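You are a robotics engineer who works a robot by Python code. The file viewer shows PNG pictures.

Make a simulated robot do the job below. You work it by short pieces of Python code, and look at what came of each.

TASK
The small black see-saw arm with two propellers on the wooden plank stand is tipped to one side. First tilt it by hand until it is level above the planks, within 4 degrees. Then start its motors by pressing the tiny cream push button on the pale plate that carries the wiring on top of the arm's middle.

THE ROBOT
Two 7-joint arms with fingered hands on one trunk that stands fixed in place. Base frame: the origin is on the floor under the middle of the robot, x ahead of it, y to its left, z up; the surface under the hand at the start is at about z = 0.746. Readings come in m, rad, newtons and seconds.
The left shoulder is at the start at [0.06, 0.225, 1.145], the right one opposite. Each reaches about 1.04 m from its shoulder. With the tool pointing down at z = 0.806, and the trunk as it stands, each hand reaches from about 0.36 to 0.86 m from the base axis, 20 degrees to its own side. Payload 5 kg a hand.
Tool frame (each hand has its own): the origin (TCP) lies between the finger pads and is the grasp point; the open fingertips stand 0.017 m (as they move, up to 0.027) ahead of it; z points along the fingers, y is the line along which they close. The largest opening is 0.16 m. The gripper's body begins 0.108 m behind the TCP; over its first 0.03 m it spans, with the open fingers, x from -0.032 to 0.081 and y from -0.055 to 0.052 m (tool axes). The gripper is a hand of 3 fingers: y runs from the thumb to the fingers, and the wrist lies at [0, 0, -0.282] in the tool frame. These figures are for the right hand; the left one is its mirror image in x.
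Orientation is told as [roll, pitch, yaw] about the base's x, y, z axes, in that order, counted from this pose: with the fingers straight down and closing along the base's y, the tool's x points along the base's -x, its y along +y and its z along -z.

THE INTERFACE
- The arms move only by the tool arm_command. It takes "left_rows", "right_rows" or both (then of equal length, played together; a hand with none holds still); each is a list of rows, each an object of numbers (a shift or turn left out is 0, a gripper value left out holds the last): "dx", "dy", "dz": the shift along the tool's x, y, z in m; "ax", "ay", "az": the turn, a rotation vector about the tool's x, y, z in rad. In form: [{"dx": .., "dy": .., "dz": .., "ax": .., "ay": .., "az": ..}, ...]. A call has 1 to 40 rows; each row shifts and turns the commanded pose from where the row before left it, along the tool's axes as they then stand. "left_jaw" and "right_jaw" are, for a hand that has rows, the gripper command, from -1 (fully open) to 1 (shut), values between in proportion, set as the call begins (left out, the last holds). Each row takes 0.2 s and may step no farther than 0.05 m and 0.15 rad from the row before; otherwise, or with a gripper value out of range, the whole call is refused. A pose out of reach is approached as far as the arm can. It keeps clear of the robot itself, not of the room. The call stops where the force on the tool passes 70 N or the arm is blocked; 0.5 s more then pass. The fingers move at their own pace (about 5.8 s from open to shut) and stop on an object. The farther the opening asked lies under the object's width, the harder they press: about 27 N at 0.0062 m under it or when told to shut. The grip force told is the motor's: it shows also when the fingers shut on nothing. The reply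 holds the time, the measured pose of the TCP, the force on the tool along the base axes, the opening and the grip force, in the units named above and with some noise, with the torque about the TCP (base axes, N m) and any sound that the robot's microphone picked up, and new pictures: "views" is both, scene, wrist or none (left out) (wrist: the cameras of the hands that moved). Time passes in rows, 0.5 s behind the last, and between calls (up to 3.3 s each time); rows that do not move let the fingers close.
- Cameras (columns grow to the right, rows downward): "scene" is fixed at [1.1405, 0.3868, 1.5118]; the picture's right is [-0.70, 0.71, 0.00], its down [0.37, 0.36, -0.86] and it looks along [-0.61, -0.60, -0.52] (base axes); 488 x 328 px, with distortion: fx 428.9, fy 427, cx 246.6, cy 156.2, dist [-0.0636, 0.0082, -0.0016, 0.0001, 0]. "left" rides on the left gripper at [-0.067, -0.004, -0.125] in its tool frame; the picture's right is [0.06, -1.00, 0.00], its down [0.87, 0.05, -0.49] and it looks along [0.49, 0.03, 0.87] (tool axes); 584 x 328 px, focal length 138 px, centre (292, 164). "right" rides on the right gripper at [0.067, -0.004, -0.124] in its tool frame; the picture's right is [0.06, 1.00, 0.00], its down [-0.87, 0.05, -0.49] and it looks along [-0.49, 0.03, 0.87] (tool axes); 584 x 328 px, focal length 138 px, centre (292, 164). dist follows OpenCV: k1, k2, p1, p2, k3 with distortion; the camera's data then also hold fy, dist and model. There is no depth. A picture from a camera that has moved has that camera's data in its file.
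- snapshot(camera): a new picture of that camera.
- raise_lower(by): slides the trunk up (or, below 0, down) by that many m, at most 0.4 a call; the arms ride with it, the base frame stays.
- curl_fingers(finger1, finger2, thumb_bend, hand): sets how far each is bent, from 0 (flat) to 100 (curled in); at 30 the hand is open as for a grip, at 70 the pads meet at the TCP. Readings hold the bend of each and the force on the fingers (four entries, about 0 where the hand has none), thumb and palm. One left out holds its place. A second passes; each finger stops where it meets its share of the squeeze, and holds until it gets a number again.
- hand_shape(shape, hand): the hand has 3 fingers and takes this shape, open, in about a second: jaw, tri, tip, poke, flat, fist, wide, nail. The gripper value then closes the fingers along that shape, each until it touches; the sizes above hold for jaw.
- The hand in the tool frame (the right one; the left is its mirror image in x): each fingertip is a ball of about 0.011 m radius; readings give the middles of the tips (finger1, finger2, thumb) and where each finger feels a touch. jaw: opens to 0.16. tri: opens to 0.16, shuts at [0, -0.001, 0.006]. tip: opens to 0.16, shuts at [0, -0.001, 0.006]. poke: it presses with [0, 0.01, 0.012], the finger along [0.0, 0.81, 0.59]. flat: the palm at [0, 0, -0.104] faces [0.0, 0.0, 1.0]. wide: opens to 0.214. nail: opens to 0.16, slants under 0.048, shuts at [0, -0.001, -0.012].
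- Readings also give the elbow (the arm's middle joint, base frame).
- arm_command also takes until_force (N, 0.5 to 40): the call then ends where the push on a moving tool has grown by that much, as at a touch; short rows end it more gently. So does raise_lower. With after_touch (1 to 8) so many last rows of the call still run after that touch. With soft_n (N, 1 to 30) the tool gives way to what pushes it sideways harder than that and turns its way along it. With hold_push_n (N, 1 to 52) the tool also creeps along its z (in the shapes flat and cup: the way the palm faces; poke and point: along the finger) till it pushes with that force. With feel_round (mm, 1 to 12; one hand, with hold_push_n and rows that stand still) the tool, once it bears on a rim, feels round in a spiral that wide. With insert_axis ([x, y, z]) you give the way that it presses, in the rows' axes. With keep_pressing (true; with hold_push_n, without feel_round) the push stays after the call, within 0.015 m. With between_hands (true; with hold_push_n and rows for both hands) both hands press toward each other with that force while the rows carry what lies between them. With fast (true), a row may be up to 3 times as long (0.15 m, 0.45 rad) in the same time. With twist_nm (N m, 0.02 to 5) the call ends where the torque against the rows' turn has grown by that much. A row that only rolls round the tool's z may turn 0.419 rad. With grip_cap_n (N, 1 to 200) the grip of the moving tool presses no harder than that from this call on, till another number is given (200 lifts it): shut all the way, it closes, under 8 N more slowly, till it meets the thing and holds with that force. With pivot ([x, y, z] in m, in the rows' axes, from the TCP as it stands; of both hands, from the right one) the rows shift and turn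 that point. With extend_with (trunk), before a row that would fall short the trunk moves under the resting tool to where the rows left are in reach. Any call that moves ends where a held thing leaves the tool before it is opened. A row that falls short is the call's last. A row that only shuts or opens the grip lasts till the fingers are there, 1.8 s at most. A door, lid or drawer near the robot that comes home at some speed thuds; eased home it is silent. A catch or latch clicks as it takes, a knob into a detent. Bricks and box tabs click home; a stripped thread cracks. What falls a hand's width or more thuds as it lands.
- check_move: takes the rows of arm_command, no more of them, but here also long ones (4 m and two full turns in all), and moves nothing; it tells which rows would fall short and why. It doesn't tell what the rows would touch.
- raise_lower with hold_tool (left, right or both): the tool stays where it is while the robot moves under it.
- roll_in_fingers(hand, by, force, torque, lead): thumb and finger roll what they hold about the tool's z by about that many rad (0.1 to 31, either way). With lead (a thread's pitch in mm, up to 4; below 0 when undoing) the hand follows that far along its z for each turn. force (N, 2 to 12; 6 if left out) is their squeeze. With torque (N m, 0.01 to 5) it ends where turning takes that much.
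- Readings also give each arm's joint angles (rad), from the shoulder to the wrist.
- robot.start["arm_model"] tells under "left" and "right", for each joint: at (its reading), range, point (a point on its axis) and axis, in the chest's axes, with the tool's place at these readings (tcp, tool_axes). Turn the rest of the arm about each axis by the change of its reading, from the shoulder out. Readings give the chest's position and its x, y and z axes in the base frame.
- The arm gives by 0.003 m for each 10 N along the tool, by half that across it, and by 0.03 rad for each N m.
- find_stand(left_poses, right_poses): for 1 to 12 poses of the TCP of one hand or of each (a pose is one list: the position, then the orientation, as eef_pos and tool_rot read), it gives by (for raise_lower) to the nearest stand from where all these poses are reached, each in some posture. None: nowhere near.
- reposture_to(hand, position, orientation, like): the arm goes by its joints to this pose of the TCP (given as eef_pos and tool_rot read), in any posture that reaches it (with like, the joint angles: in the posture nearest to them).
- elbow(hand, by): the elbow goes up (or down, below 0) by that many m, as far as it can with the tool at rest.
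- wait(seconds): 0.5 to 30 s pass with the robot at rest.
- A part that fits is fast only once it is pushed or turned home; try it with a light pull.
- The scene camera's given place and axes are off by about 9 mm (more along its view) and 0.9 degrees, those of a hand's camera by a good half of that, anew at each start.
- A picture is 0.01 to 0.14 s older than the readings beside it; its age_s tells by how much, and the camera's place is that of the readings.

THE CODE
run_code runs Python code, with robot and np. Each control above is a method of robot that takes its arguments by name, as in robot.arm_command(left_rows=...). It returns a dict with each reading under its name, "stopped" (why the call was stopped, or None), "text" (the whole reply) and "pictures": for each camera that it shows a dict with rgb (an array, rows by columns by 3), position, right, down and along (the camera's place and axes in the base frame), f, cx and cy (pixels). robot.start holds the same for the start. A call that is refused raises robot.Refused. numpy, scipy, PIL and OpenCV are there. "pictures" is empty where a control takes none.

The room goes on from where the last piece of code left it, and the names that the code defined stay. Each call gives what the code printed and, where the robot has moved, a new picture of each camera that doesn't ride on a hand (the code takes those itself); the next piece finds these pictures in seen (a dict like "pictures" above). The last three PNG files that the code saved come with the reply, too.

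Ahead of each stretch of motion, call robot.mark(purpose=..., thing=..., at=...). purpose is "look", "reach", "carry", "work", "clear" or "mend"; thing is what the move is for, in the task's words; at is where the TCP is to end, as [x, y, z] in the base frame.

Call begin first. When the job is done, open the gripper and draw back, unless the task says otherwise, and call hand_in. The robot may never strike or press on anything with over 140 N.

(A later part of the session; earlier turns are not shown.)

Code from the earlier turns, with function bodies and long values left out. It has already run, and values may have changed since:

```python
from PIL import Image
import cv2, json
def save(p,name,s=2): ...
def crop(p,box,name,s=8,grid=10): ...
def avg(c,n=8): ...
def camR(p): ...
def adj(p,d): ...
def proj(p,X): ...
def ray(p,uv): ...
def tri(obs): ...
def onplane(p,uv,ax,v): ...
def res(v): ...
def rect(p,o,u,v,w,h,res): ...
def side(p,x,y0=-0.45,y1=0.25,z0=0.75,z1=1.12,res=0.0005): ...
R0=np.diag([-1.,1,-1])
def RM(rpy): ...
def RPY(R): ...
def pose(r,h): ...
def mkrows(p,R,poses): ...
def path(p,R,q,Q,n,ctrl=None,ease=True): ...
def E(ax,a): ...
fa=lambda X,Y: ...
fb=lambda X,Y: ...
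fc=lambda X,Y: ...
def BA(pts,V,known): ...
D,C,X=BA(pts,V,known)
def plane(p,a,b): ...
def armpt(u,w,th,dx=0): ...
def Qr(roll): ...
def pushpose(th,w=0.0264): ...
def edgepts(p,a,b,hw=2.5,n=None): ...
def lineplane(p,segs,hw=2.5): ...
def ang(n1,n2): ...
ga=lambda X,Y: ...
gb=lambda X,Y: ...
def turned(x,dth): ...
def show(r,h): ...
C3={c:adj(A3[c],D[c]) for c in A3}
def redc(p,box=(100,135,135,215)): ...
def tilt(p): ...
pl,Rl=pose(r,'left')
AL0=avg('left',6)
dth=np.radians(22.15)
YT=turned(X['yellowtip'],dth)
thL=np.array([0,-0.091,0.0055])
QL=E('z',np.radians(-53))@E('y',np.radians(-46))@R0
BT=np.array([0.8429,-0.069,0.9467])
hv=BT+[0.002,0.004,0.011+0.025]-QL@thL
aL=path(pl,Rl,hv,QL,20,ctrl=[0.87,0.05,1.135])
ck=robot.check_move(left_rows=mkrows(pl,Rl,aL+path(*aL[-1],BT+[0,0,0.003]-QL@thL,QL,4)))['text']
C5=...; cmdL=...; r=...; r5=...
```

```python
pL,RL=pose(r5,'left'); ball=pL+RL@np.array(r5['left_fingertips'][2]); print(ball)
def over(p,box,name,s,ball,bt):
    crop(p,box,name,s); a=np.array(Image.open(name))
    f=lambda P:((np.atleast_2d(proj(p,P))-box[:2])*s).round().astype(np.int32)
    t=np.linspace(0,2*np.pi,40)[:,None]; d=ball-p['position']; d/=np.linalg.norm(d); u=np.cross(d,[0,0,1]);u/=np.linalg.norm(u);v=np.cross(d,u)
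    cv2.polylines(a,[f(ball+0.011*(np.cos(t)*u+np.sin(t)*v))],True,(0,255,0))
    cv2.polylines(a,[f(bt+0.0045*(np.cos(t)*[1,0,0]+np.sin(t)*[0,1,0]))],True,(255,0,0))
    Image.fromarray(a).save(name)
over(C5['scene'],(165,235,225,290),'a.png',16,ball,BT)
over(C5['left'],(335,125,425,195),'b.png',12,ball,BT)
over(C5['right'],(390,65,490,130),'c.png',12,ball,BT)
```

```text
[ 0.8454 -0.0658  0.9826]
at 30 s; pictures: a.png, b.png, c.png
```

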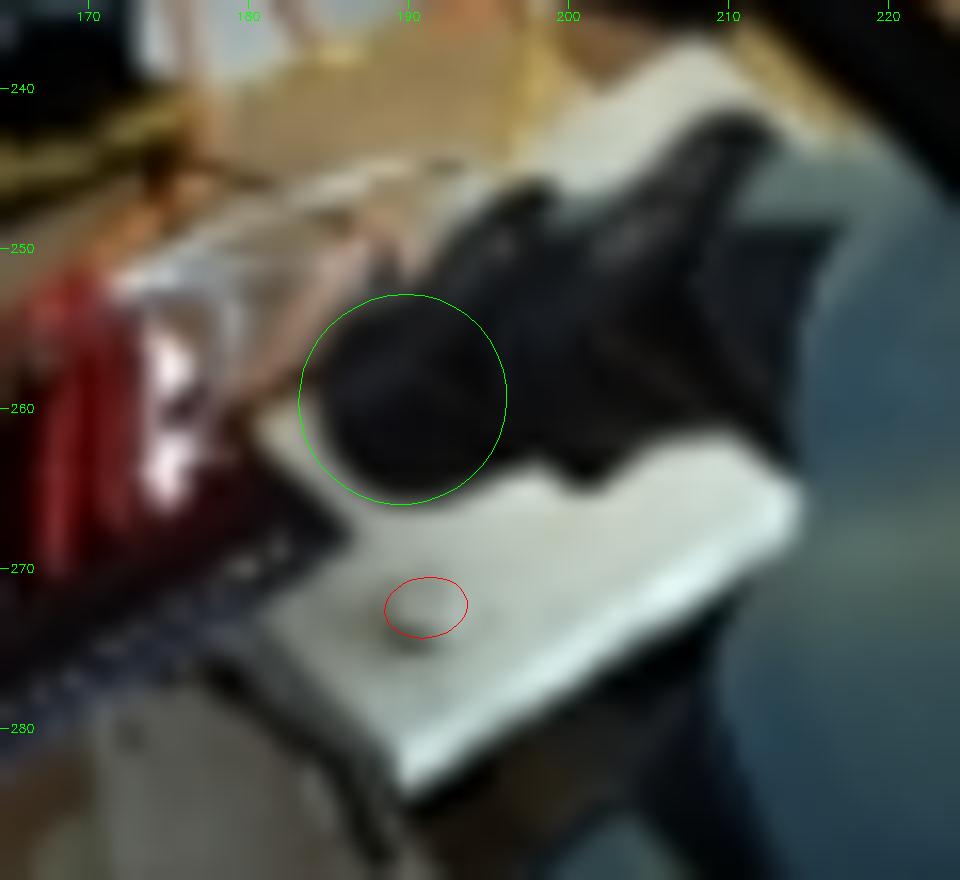

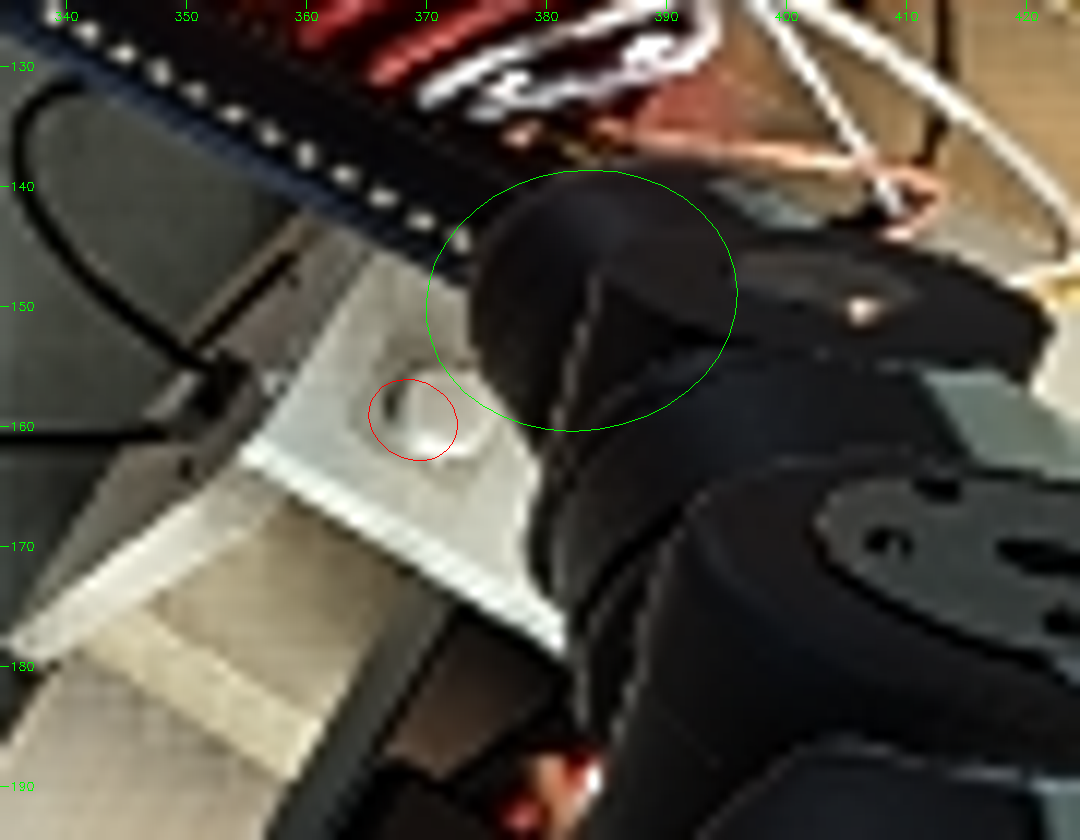

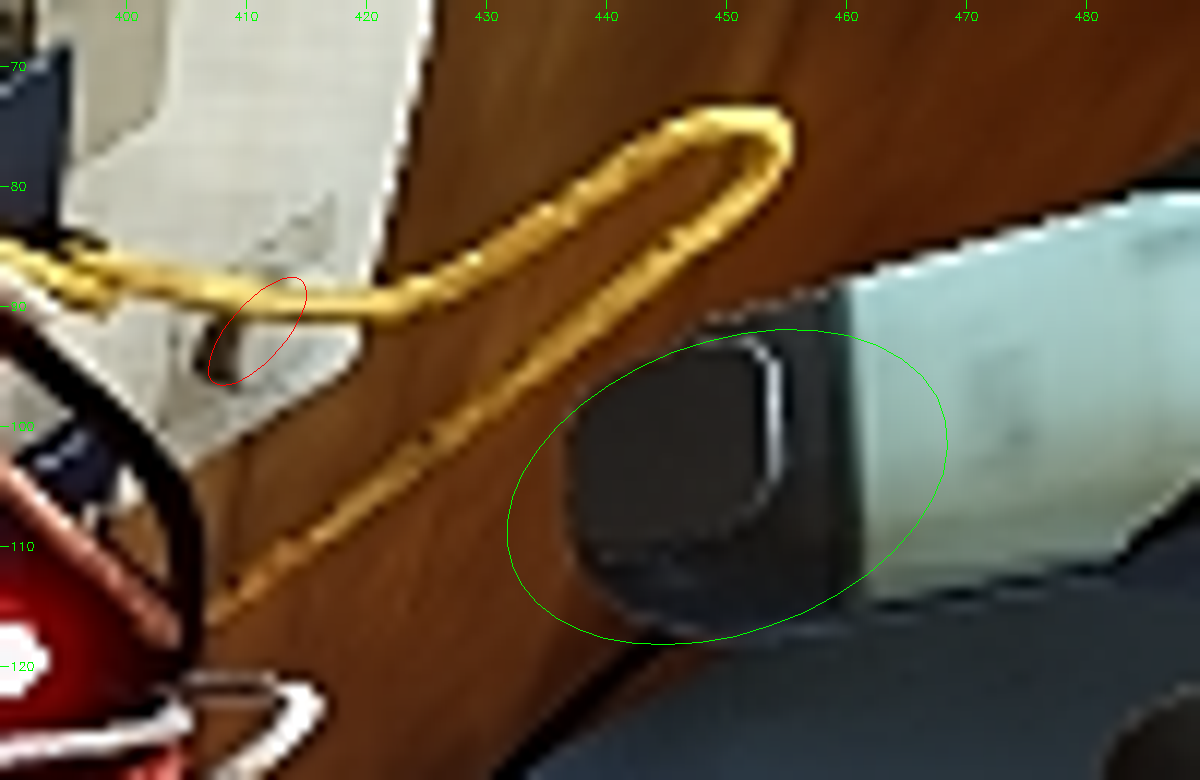

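```python
tgt=np.array([0.8437,-0.0693,0.9467+0.011+0.003])
a=path(*cmdL,cmdL[0]+tgt-ball,QL,6)
b=[(a[-1][0]-[0,0,0.0007*i],QL) for i in range(1,9)]
robot.mark(purpose='work',thing='cream push button',at=b[-1][0].tolist())
r=robot.arm_command(left_rows=mkrows(*cmdL,a+b),until_force=3.5); cmdL=b[-1]
def look(r):
    show(r,'left'); show(r,'right')
    pL,RL=pose(r,'left'); ball=pL+RL@np.array(r['left_fingertips'][2]); print('ball',ball,'cmd',cmdL[0])
    A={c:avg(c,4) for c in ['scene','right','left']}; Cc={c:adj(A[c],D[c]) for c in A}
    print(tilt(A['scene']))
    crop(A['scene'],(80,150,280,320),'a.png',6)
    crop(A['left'],(280,60,500,260),'b.png',5,grid=20)
    over(Cc['right'],(375,55,475,130),'c.png',12,ball,BT)
    return A
A6=look(r)
```

```text
32.7 None {'eef_pos': [0.9148, -0.0099, 0.9615], 'tool_rot': [-0.001, -0.799, -0.922], 'force': [0.6, 0.2, 1.7], 'ft_torque': [-0.07, 0.1, 0.02], 'opening': 0.1595, 'finger_force': 0.0, 'shape': 'jaw', 'bend': [30.0, 30.0, 30.0], 'finger forces': [0.1, 0.0, 0.0, 0.1, 1.4, 0.1], 'fingertips': [[-0.0149, 0.0899, 0.005], [0.0154, 0.0893, 0.0059], [-0.0002, -0.0925, 0.0056]], 'touch': [None, None, [0.0078, -0.0924, 0.0122]], 'elbow': [0.4598, 0.252, 1.2138]} ['heard: click']
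32.7 None {'eef_pos': [0.8199, -0.2038, 0.9614], 'tool_rot': [0.349, -0.244, -0.672], 'force': [-0.3, 0.1, -0.4], 'ft_torque': [-0.02, -0.02, 0.0], 'opening': 0.0, 'finger_force': 3.2, 'shape': 'jaw', 'bend': [71.0, 71.0, 70.0], 'finger forces': [0.0, 0.0, 0.0, 0.0, 0.1, 0.1], 'fingertips': [[0.0149, 0.0055, 0.006], [-0.0145, 0.0065, 0.0054], [0.0, -0.0074, 0.0052]], 'elbow': [0.3899, -0.3078, 1.3588]} ['heard: click']
ball [ 0.8436 -0.0691  0.9578] cmd [ 0.9135 -0.0106  0.959 ]
(np.float64(0.13962507276710312), array([ 0.1335, -0.0104]), array([116.7456, 182.9653]))
at 33 s; pictures: scene, a.png, b.png, c.png
```

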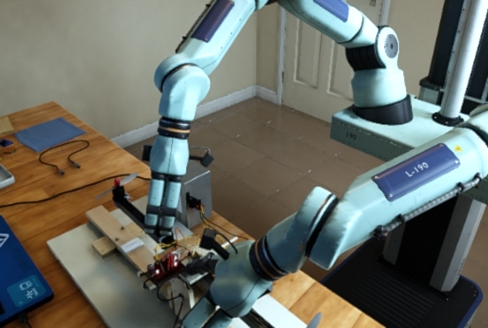

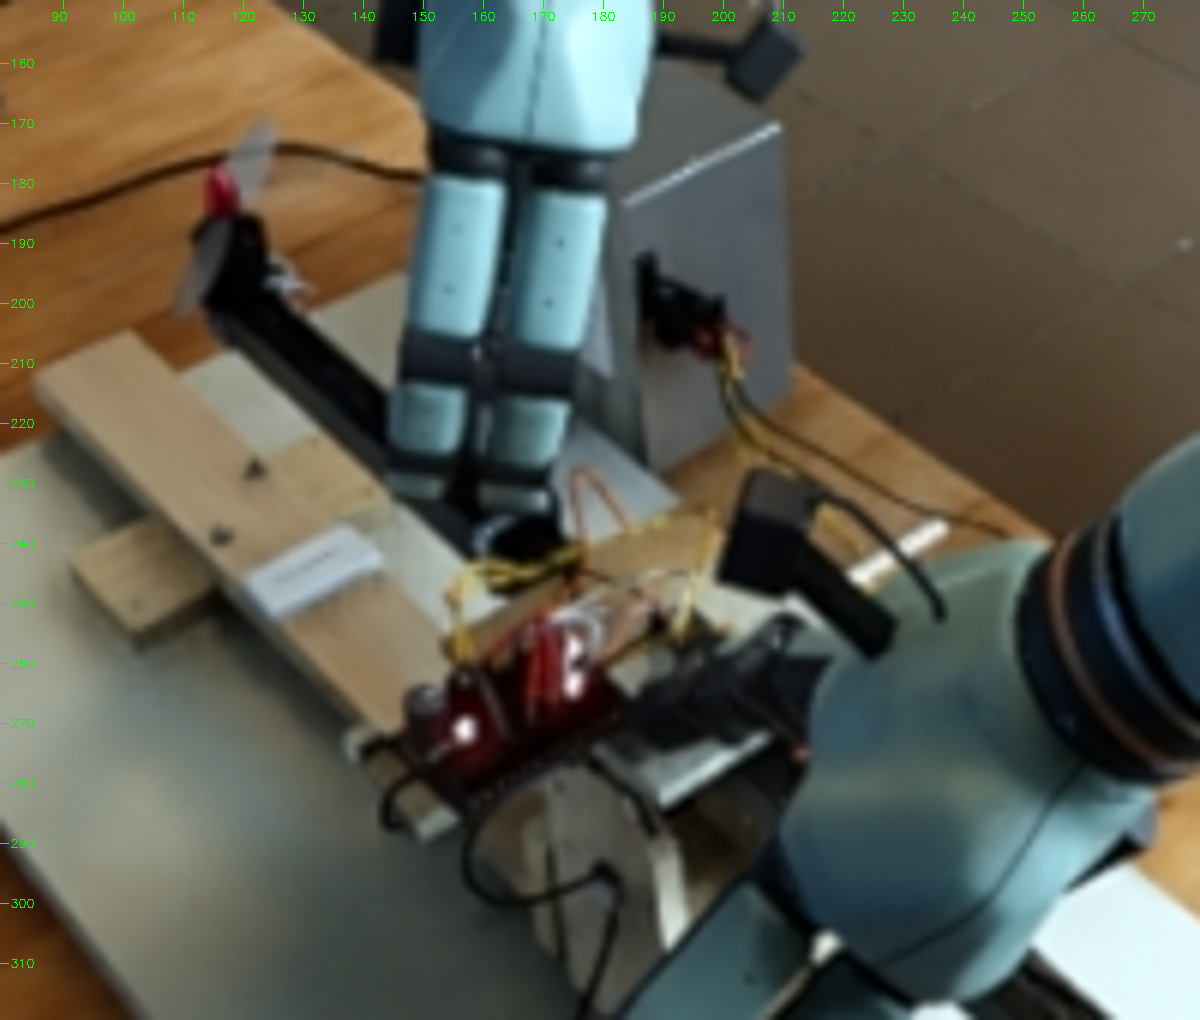

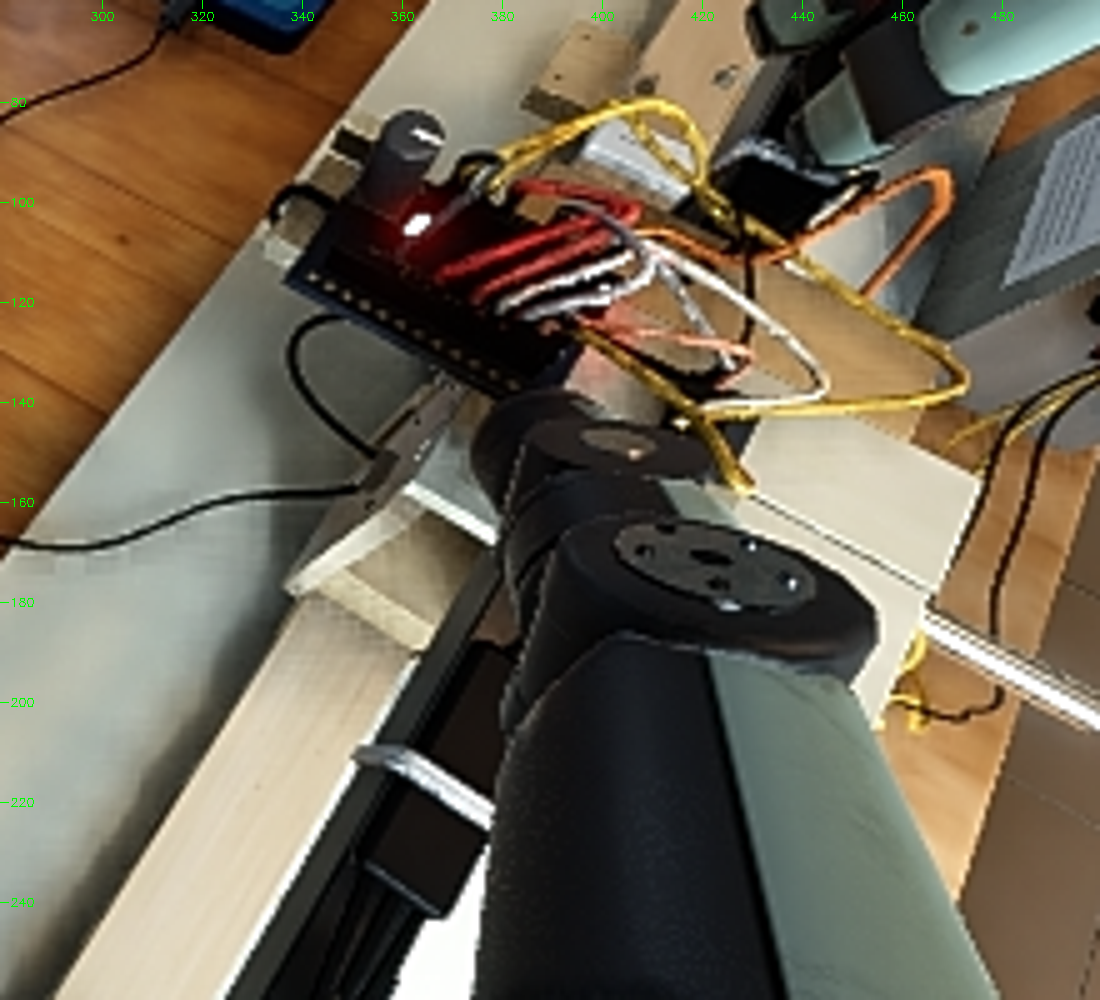

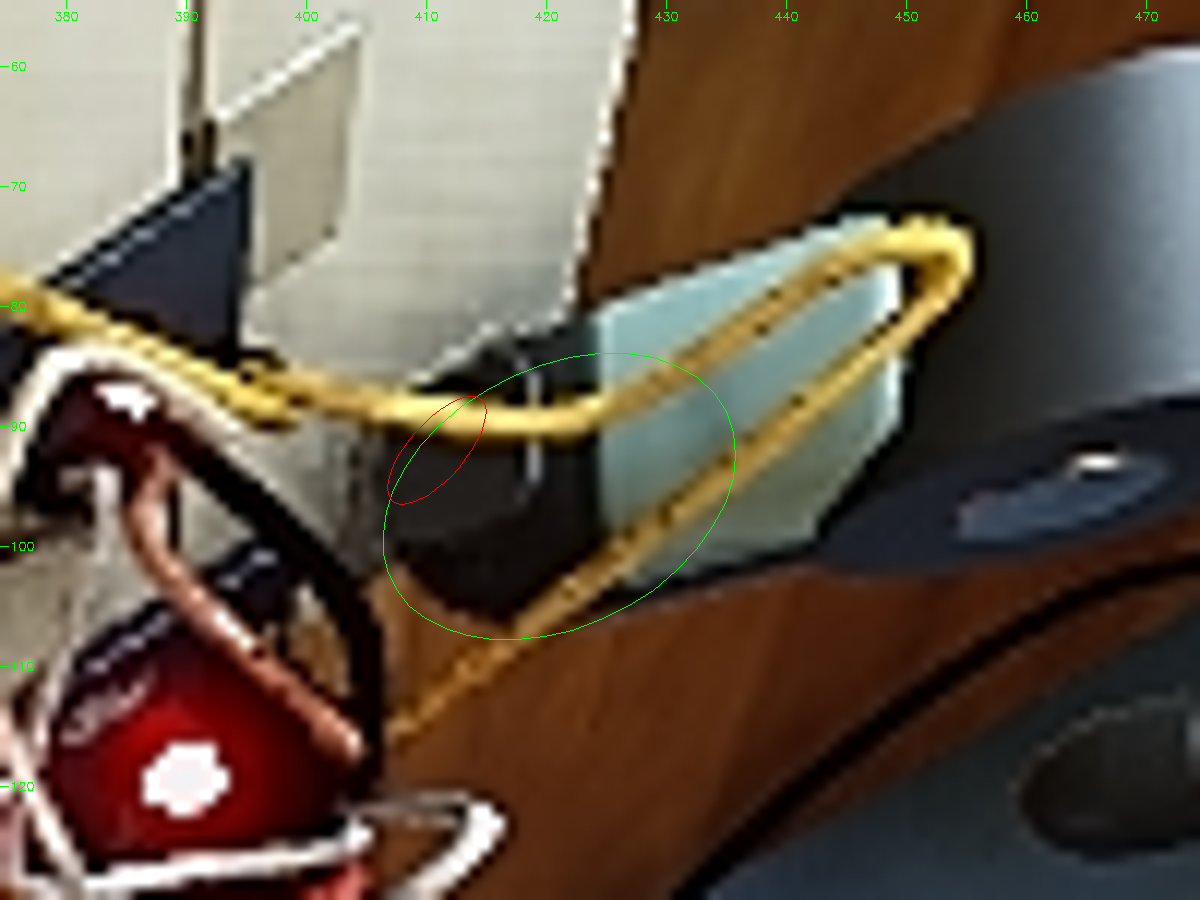

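```python
pL,RL=pose(r,'left'); pR,RRm=pose(r,'right')
lp=[(pL+d,RL) for d in np.array([[0,0,0.004],[0.0005,0.001,0.012],[0.001,0.003,0.025],[0.001,0.006,0.042]])]
def bez(p,R,c,q,ts): return [((1-t)**2*p+2*t*(1-t)*np.array(c)+t*t*np.array(q),R) for t in ts]
endL=[0.76,0.09,1.17]; endR=[0.68,-0.25,1.11]
lp+=bez(*lp[-1],[0.905,0.02,1.14],endL,[0.08,0.17,0.27,0.38,0.49,0.60,0.71,0.81,0.90,0.96,1])
rp=[(pR,RRm)]*2+path(pR,RRm,endR,RRm,len(lp)-2,ctrl=[0.81,-0.204,1.08])
kw=dict(left_rows=mkrows(pL,RL,lp),right_rows=mkrows(pR,RRm,rp))
ck=robot.check_move(**kw)['text']; print(ck)
if ck.startswith('every'):
    robot.mark(purpose='clear',thing='see-saw arm and its push button',at=endL)
    r=robot.arm_command(**kw,views='scene'); show(r,'left'); show(r,'right')
    fr=[robot.snapshot(camera='scene')['pictures']['scene']]; fl=[robot.snapshot(camera='left')['pictures']['left']]
    for s_ in (0.7,1.3):
        r=robot.wait(seconds=s_); fr.append(robot.snapshot(camera='scene')['pictures']['scene']); fl.append(robot.snapshot(camera='left')['pictures']['left'])
    print([tilt(f)[0] for f in fr])
    Image.fromarray(np.hstack([f['rgb'][150:328,80:330] for f in fr])).resize((1875,445),Image.BICUBIC).save('a.png')
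    Image.fromarray(np.vstack([f['rgb'] for f in fl])).resize((876,1476),Image.BICUBIC).save('b.png')
    A7={c:avg(c,4) for c in ['scene','right']}
    crop(A7['right'],(0,0,584,328),'c.png',3,grid=20)
```

```text
every row is in reach
left fingertips at the last pose, as now bent (base frame): [[0.84, 0.132, 1.174], [0.827, 0.149, 1.153], [0.687, 0.032, 1.164]]
right fingertips at the last pose, as now bent (base frame): [[0.674, -0.235, 1.101], [0.697, -0.253, 1.108], [0.679, -0.255, 1.101]]
38.4 None {'eef_pos': [0.7596, 0.0889, 1.1649], 'tool_rot': [0.002, -0.798, -0.927], 'force': [0.2, 0.1, 0.3], 'ft_torque': [0.01, -0.02, 0.01], 'opening': 0.1596, 'finger_force': 0.1, 'shape': 'jaw', 'bend': [30.0, 30.0, 30.0], 'finger forces': [0.1, 0.0, 0.0, 0.1, 0.0, 0.1], 'fingertips': [[-0.0149, 0.0899, 0.005], [0.0154, 0.0893, 0.0059], [-0.0002, -0.0925, 0.0056]], 'elbow': [0.3113, 0.3856, 1.4145]} []
38.4 None {'eef_pos': [0.6788, -0.25, 1.1074], 'tool_rot': [0.351, -0.242, -0.674], 'force': [0.2, 0.3, 0.3], 'ft_torque': [0.0, 0.01, -0.03], 'opening': 0.0, 'finger_force': 3.1, 'shape': 'jaw', 'bend': [71.0, 71.0, 70.0], 'finger forces': [0.1, 0.0, 0.1, 0.0, 0.0, 0.0], 'fingertips': [[0.0149, 0.0055, 0.006], [-0.0145, 0.0065, 0.0054], [0.0, -0.0074, 0.0052]], 'elbow': [0.242, -0.3533, 1.487]} []
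[np.float64(-1.3717090921347967), np.float64(-1.4433941091303168), np.float64(1.699122975933971)]
at 41 s; pictures: scene, a.png, b.png, c.png
```

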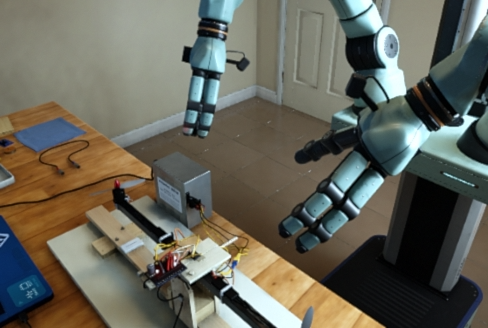

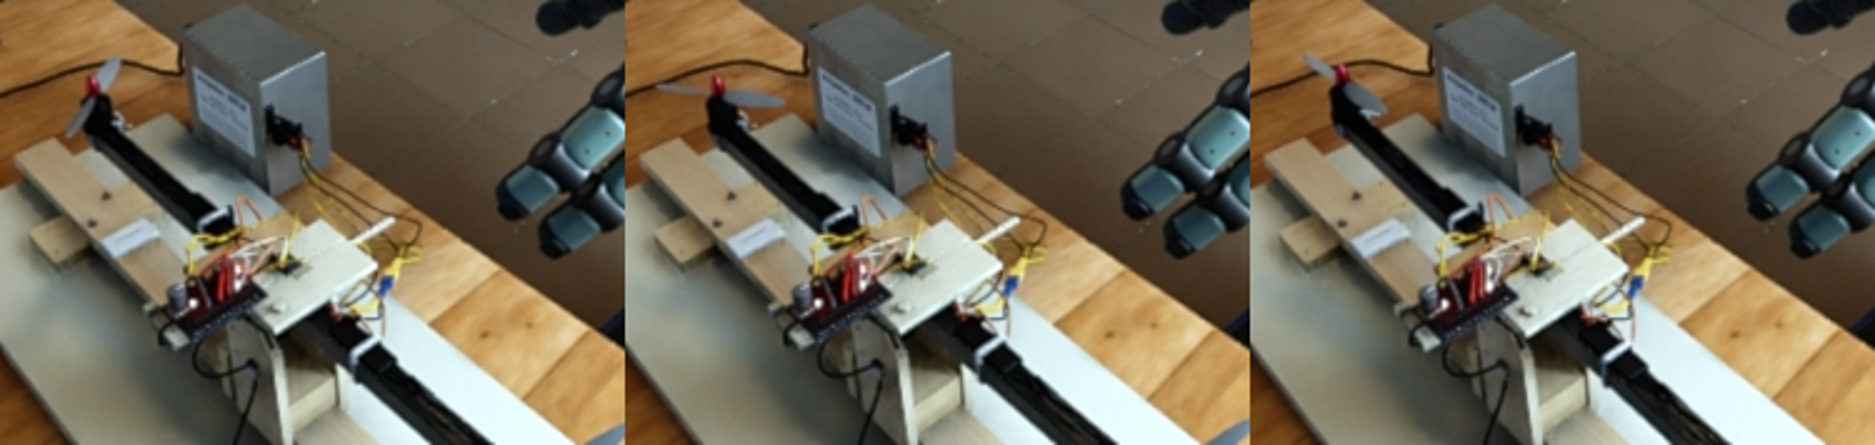

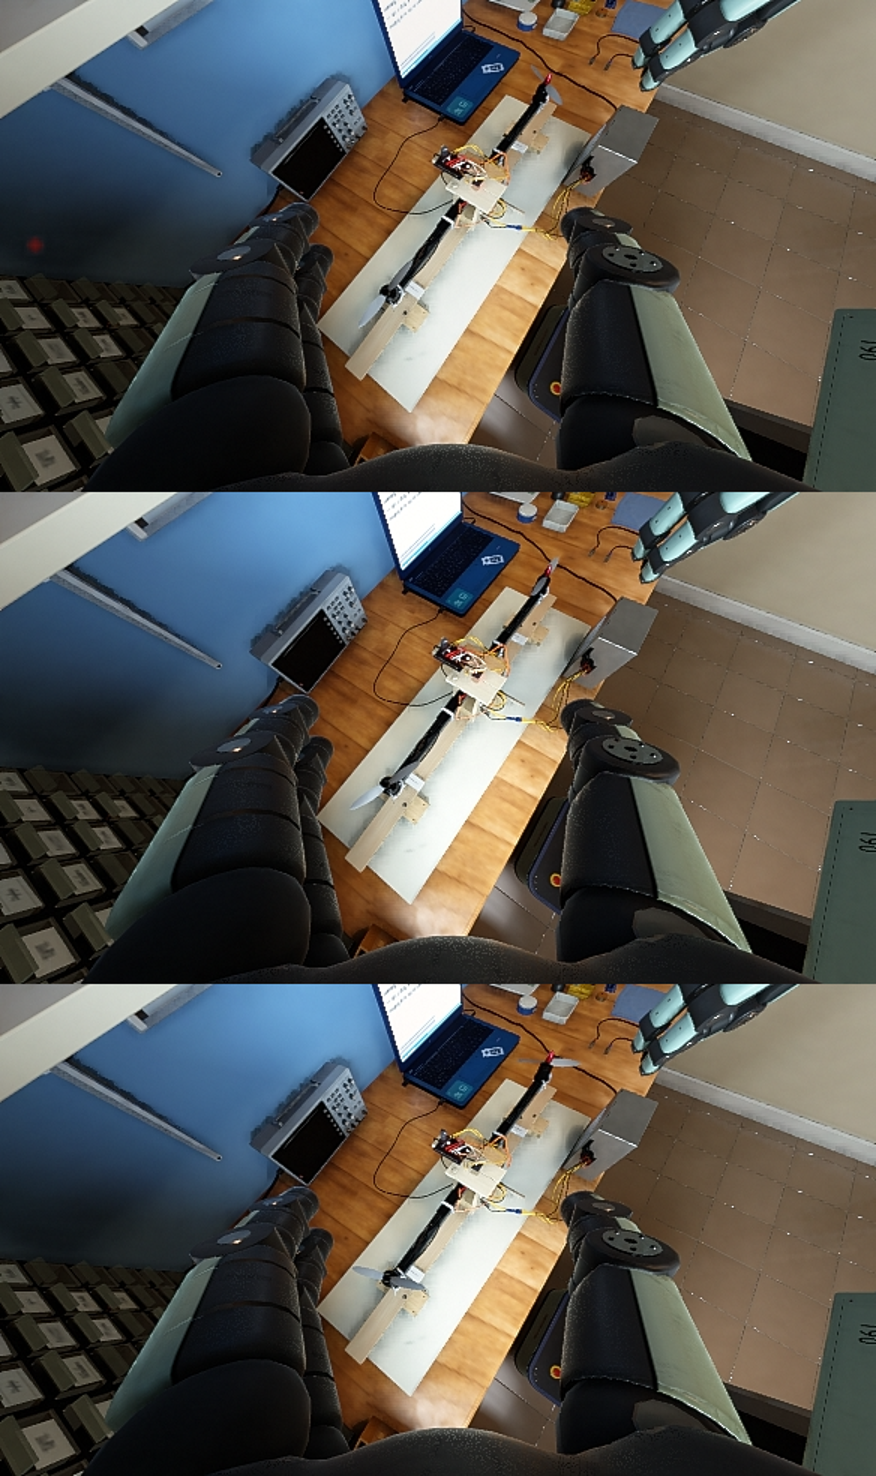

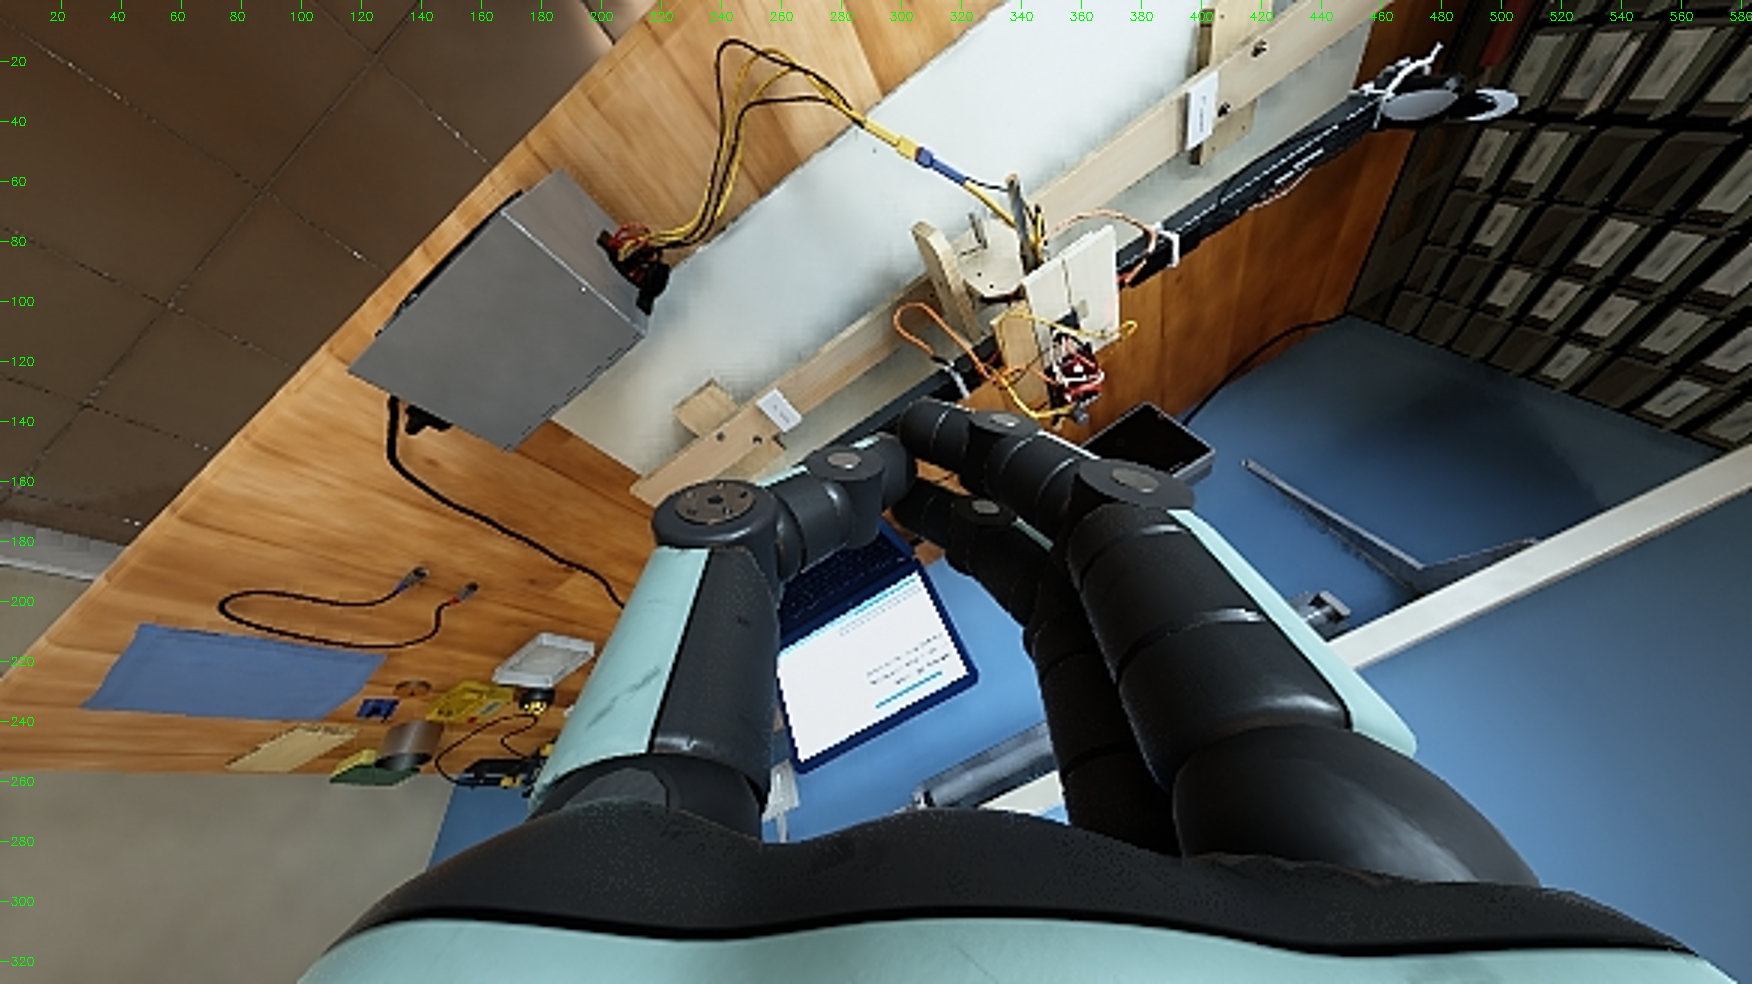

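```python
robot.mark(purpose='clear',thing='see-saw arm',at=r['right_eef_pos'])
r=robot.arm_command(right_rows=[{'dz':0}],right_jaw=-1)
T=[]
for i in range(14):
    r=robot.wait(seconds=0.5); f=robot.snapshot(camera='scene')['pictures']['scene']; T.append((r['time_s'],round(float(tilt(f)[0]),2)))
print(T); show(r,'right')
crop(f,(60,100,340,328),'a.png',5)
```

```text
[(43.3, -2.13), (43.8, -0.68), (44.3, 1.24), (44.8, 1.28), (45.4, 1.24), (45.9, -2.13), (46.4, -2.31), (47.0, -2.21), (47.5, -2.12), (48.0, 0.1), (48.5, 1.34), (49.1, 1.36), (49.6, 1.19), (50.1, -2.16)]
50.1 None {'eef_pos': [0.6788, -0.2498, 1.1073], 'tool_rot': [0.348, -0.242, -0.674], 'force': [-1.6, 0.1, -1.0], 'mean force': [-0.38, 0.15, 0.3], 'ft_torque': [-0.01, 0.01, -0.01], 'opening': 0.1597, 'finger_force': 0.0, 'shape': 'jaw', 'bend': [30.0, 30.0, 30.0], 'finger forces': [0.1, 0.0, 0.1, 0.0, 0.0, 0.1], 'fingertips': [[0.0149, 0.09, 0.0068], [-0.0155, 0.0901, 0.0063], [0.0001, -0.0919, 0.0046]], 'elbow': [0.2426, -0.3495, 1.4843]} []
at 50 s; pictures: scene, a.png
```

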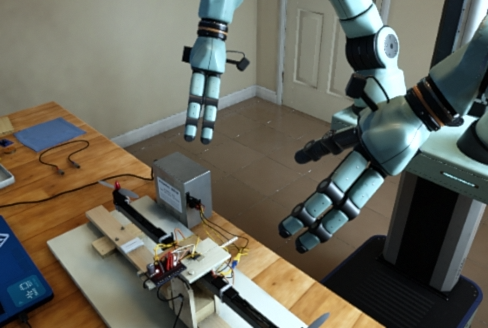

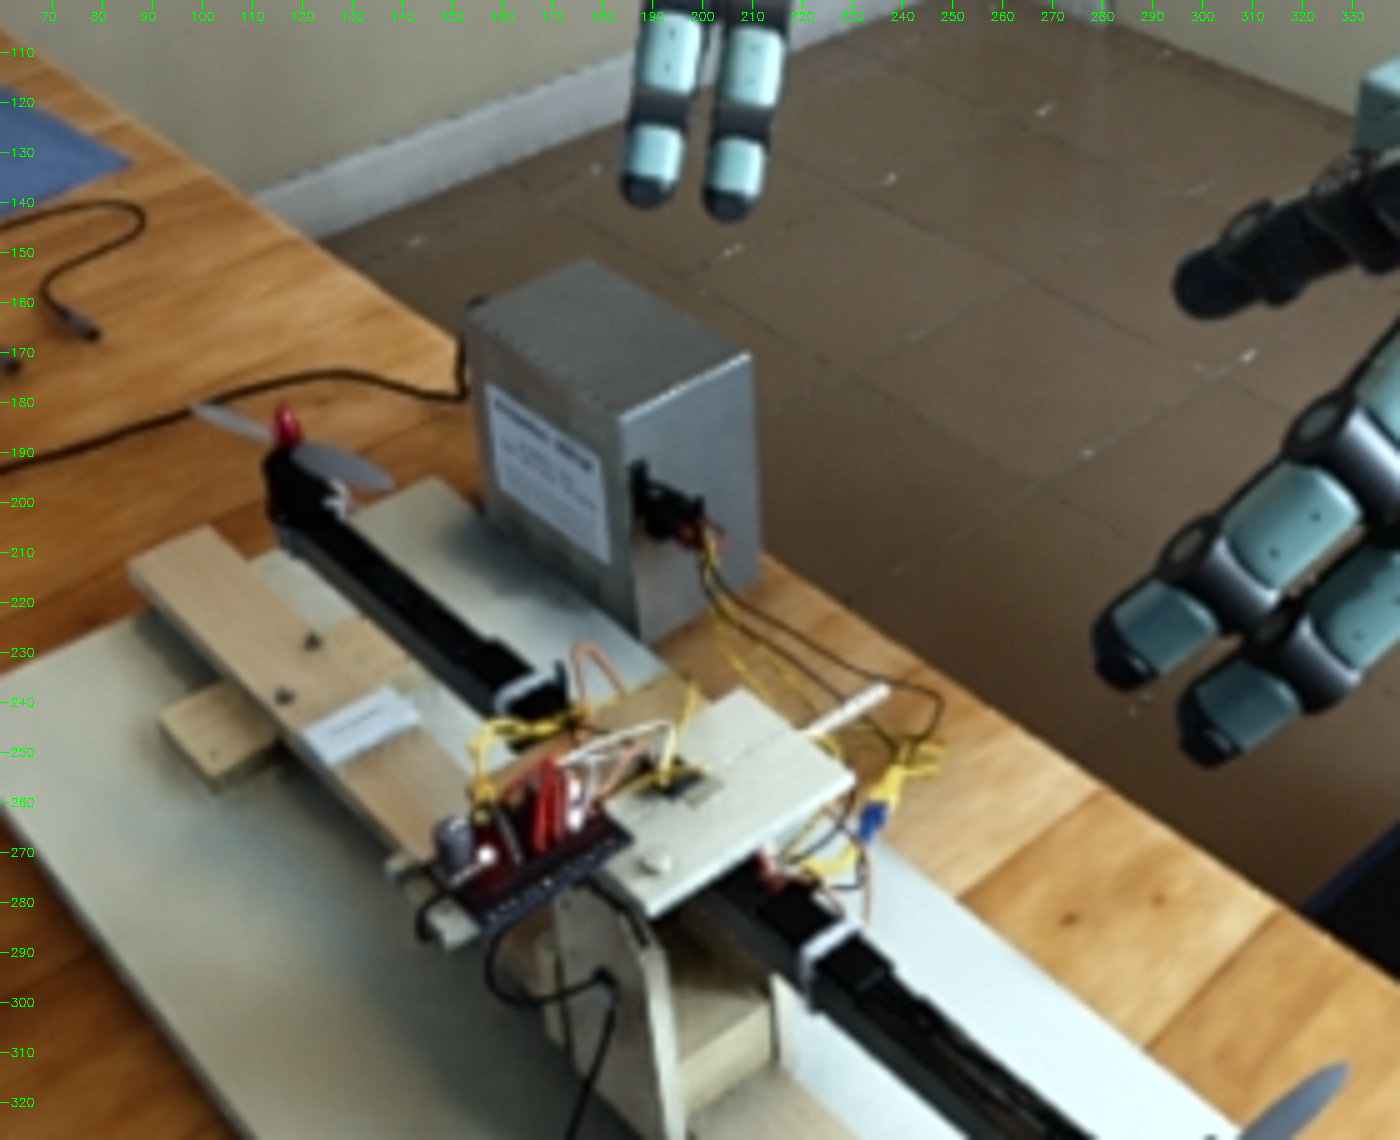

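Request:
hand_in()

```text
Handed in.
```

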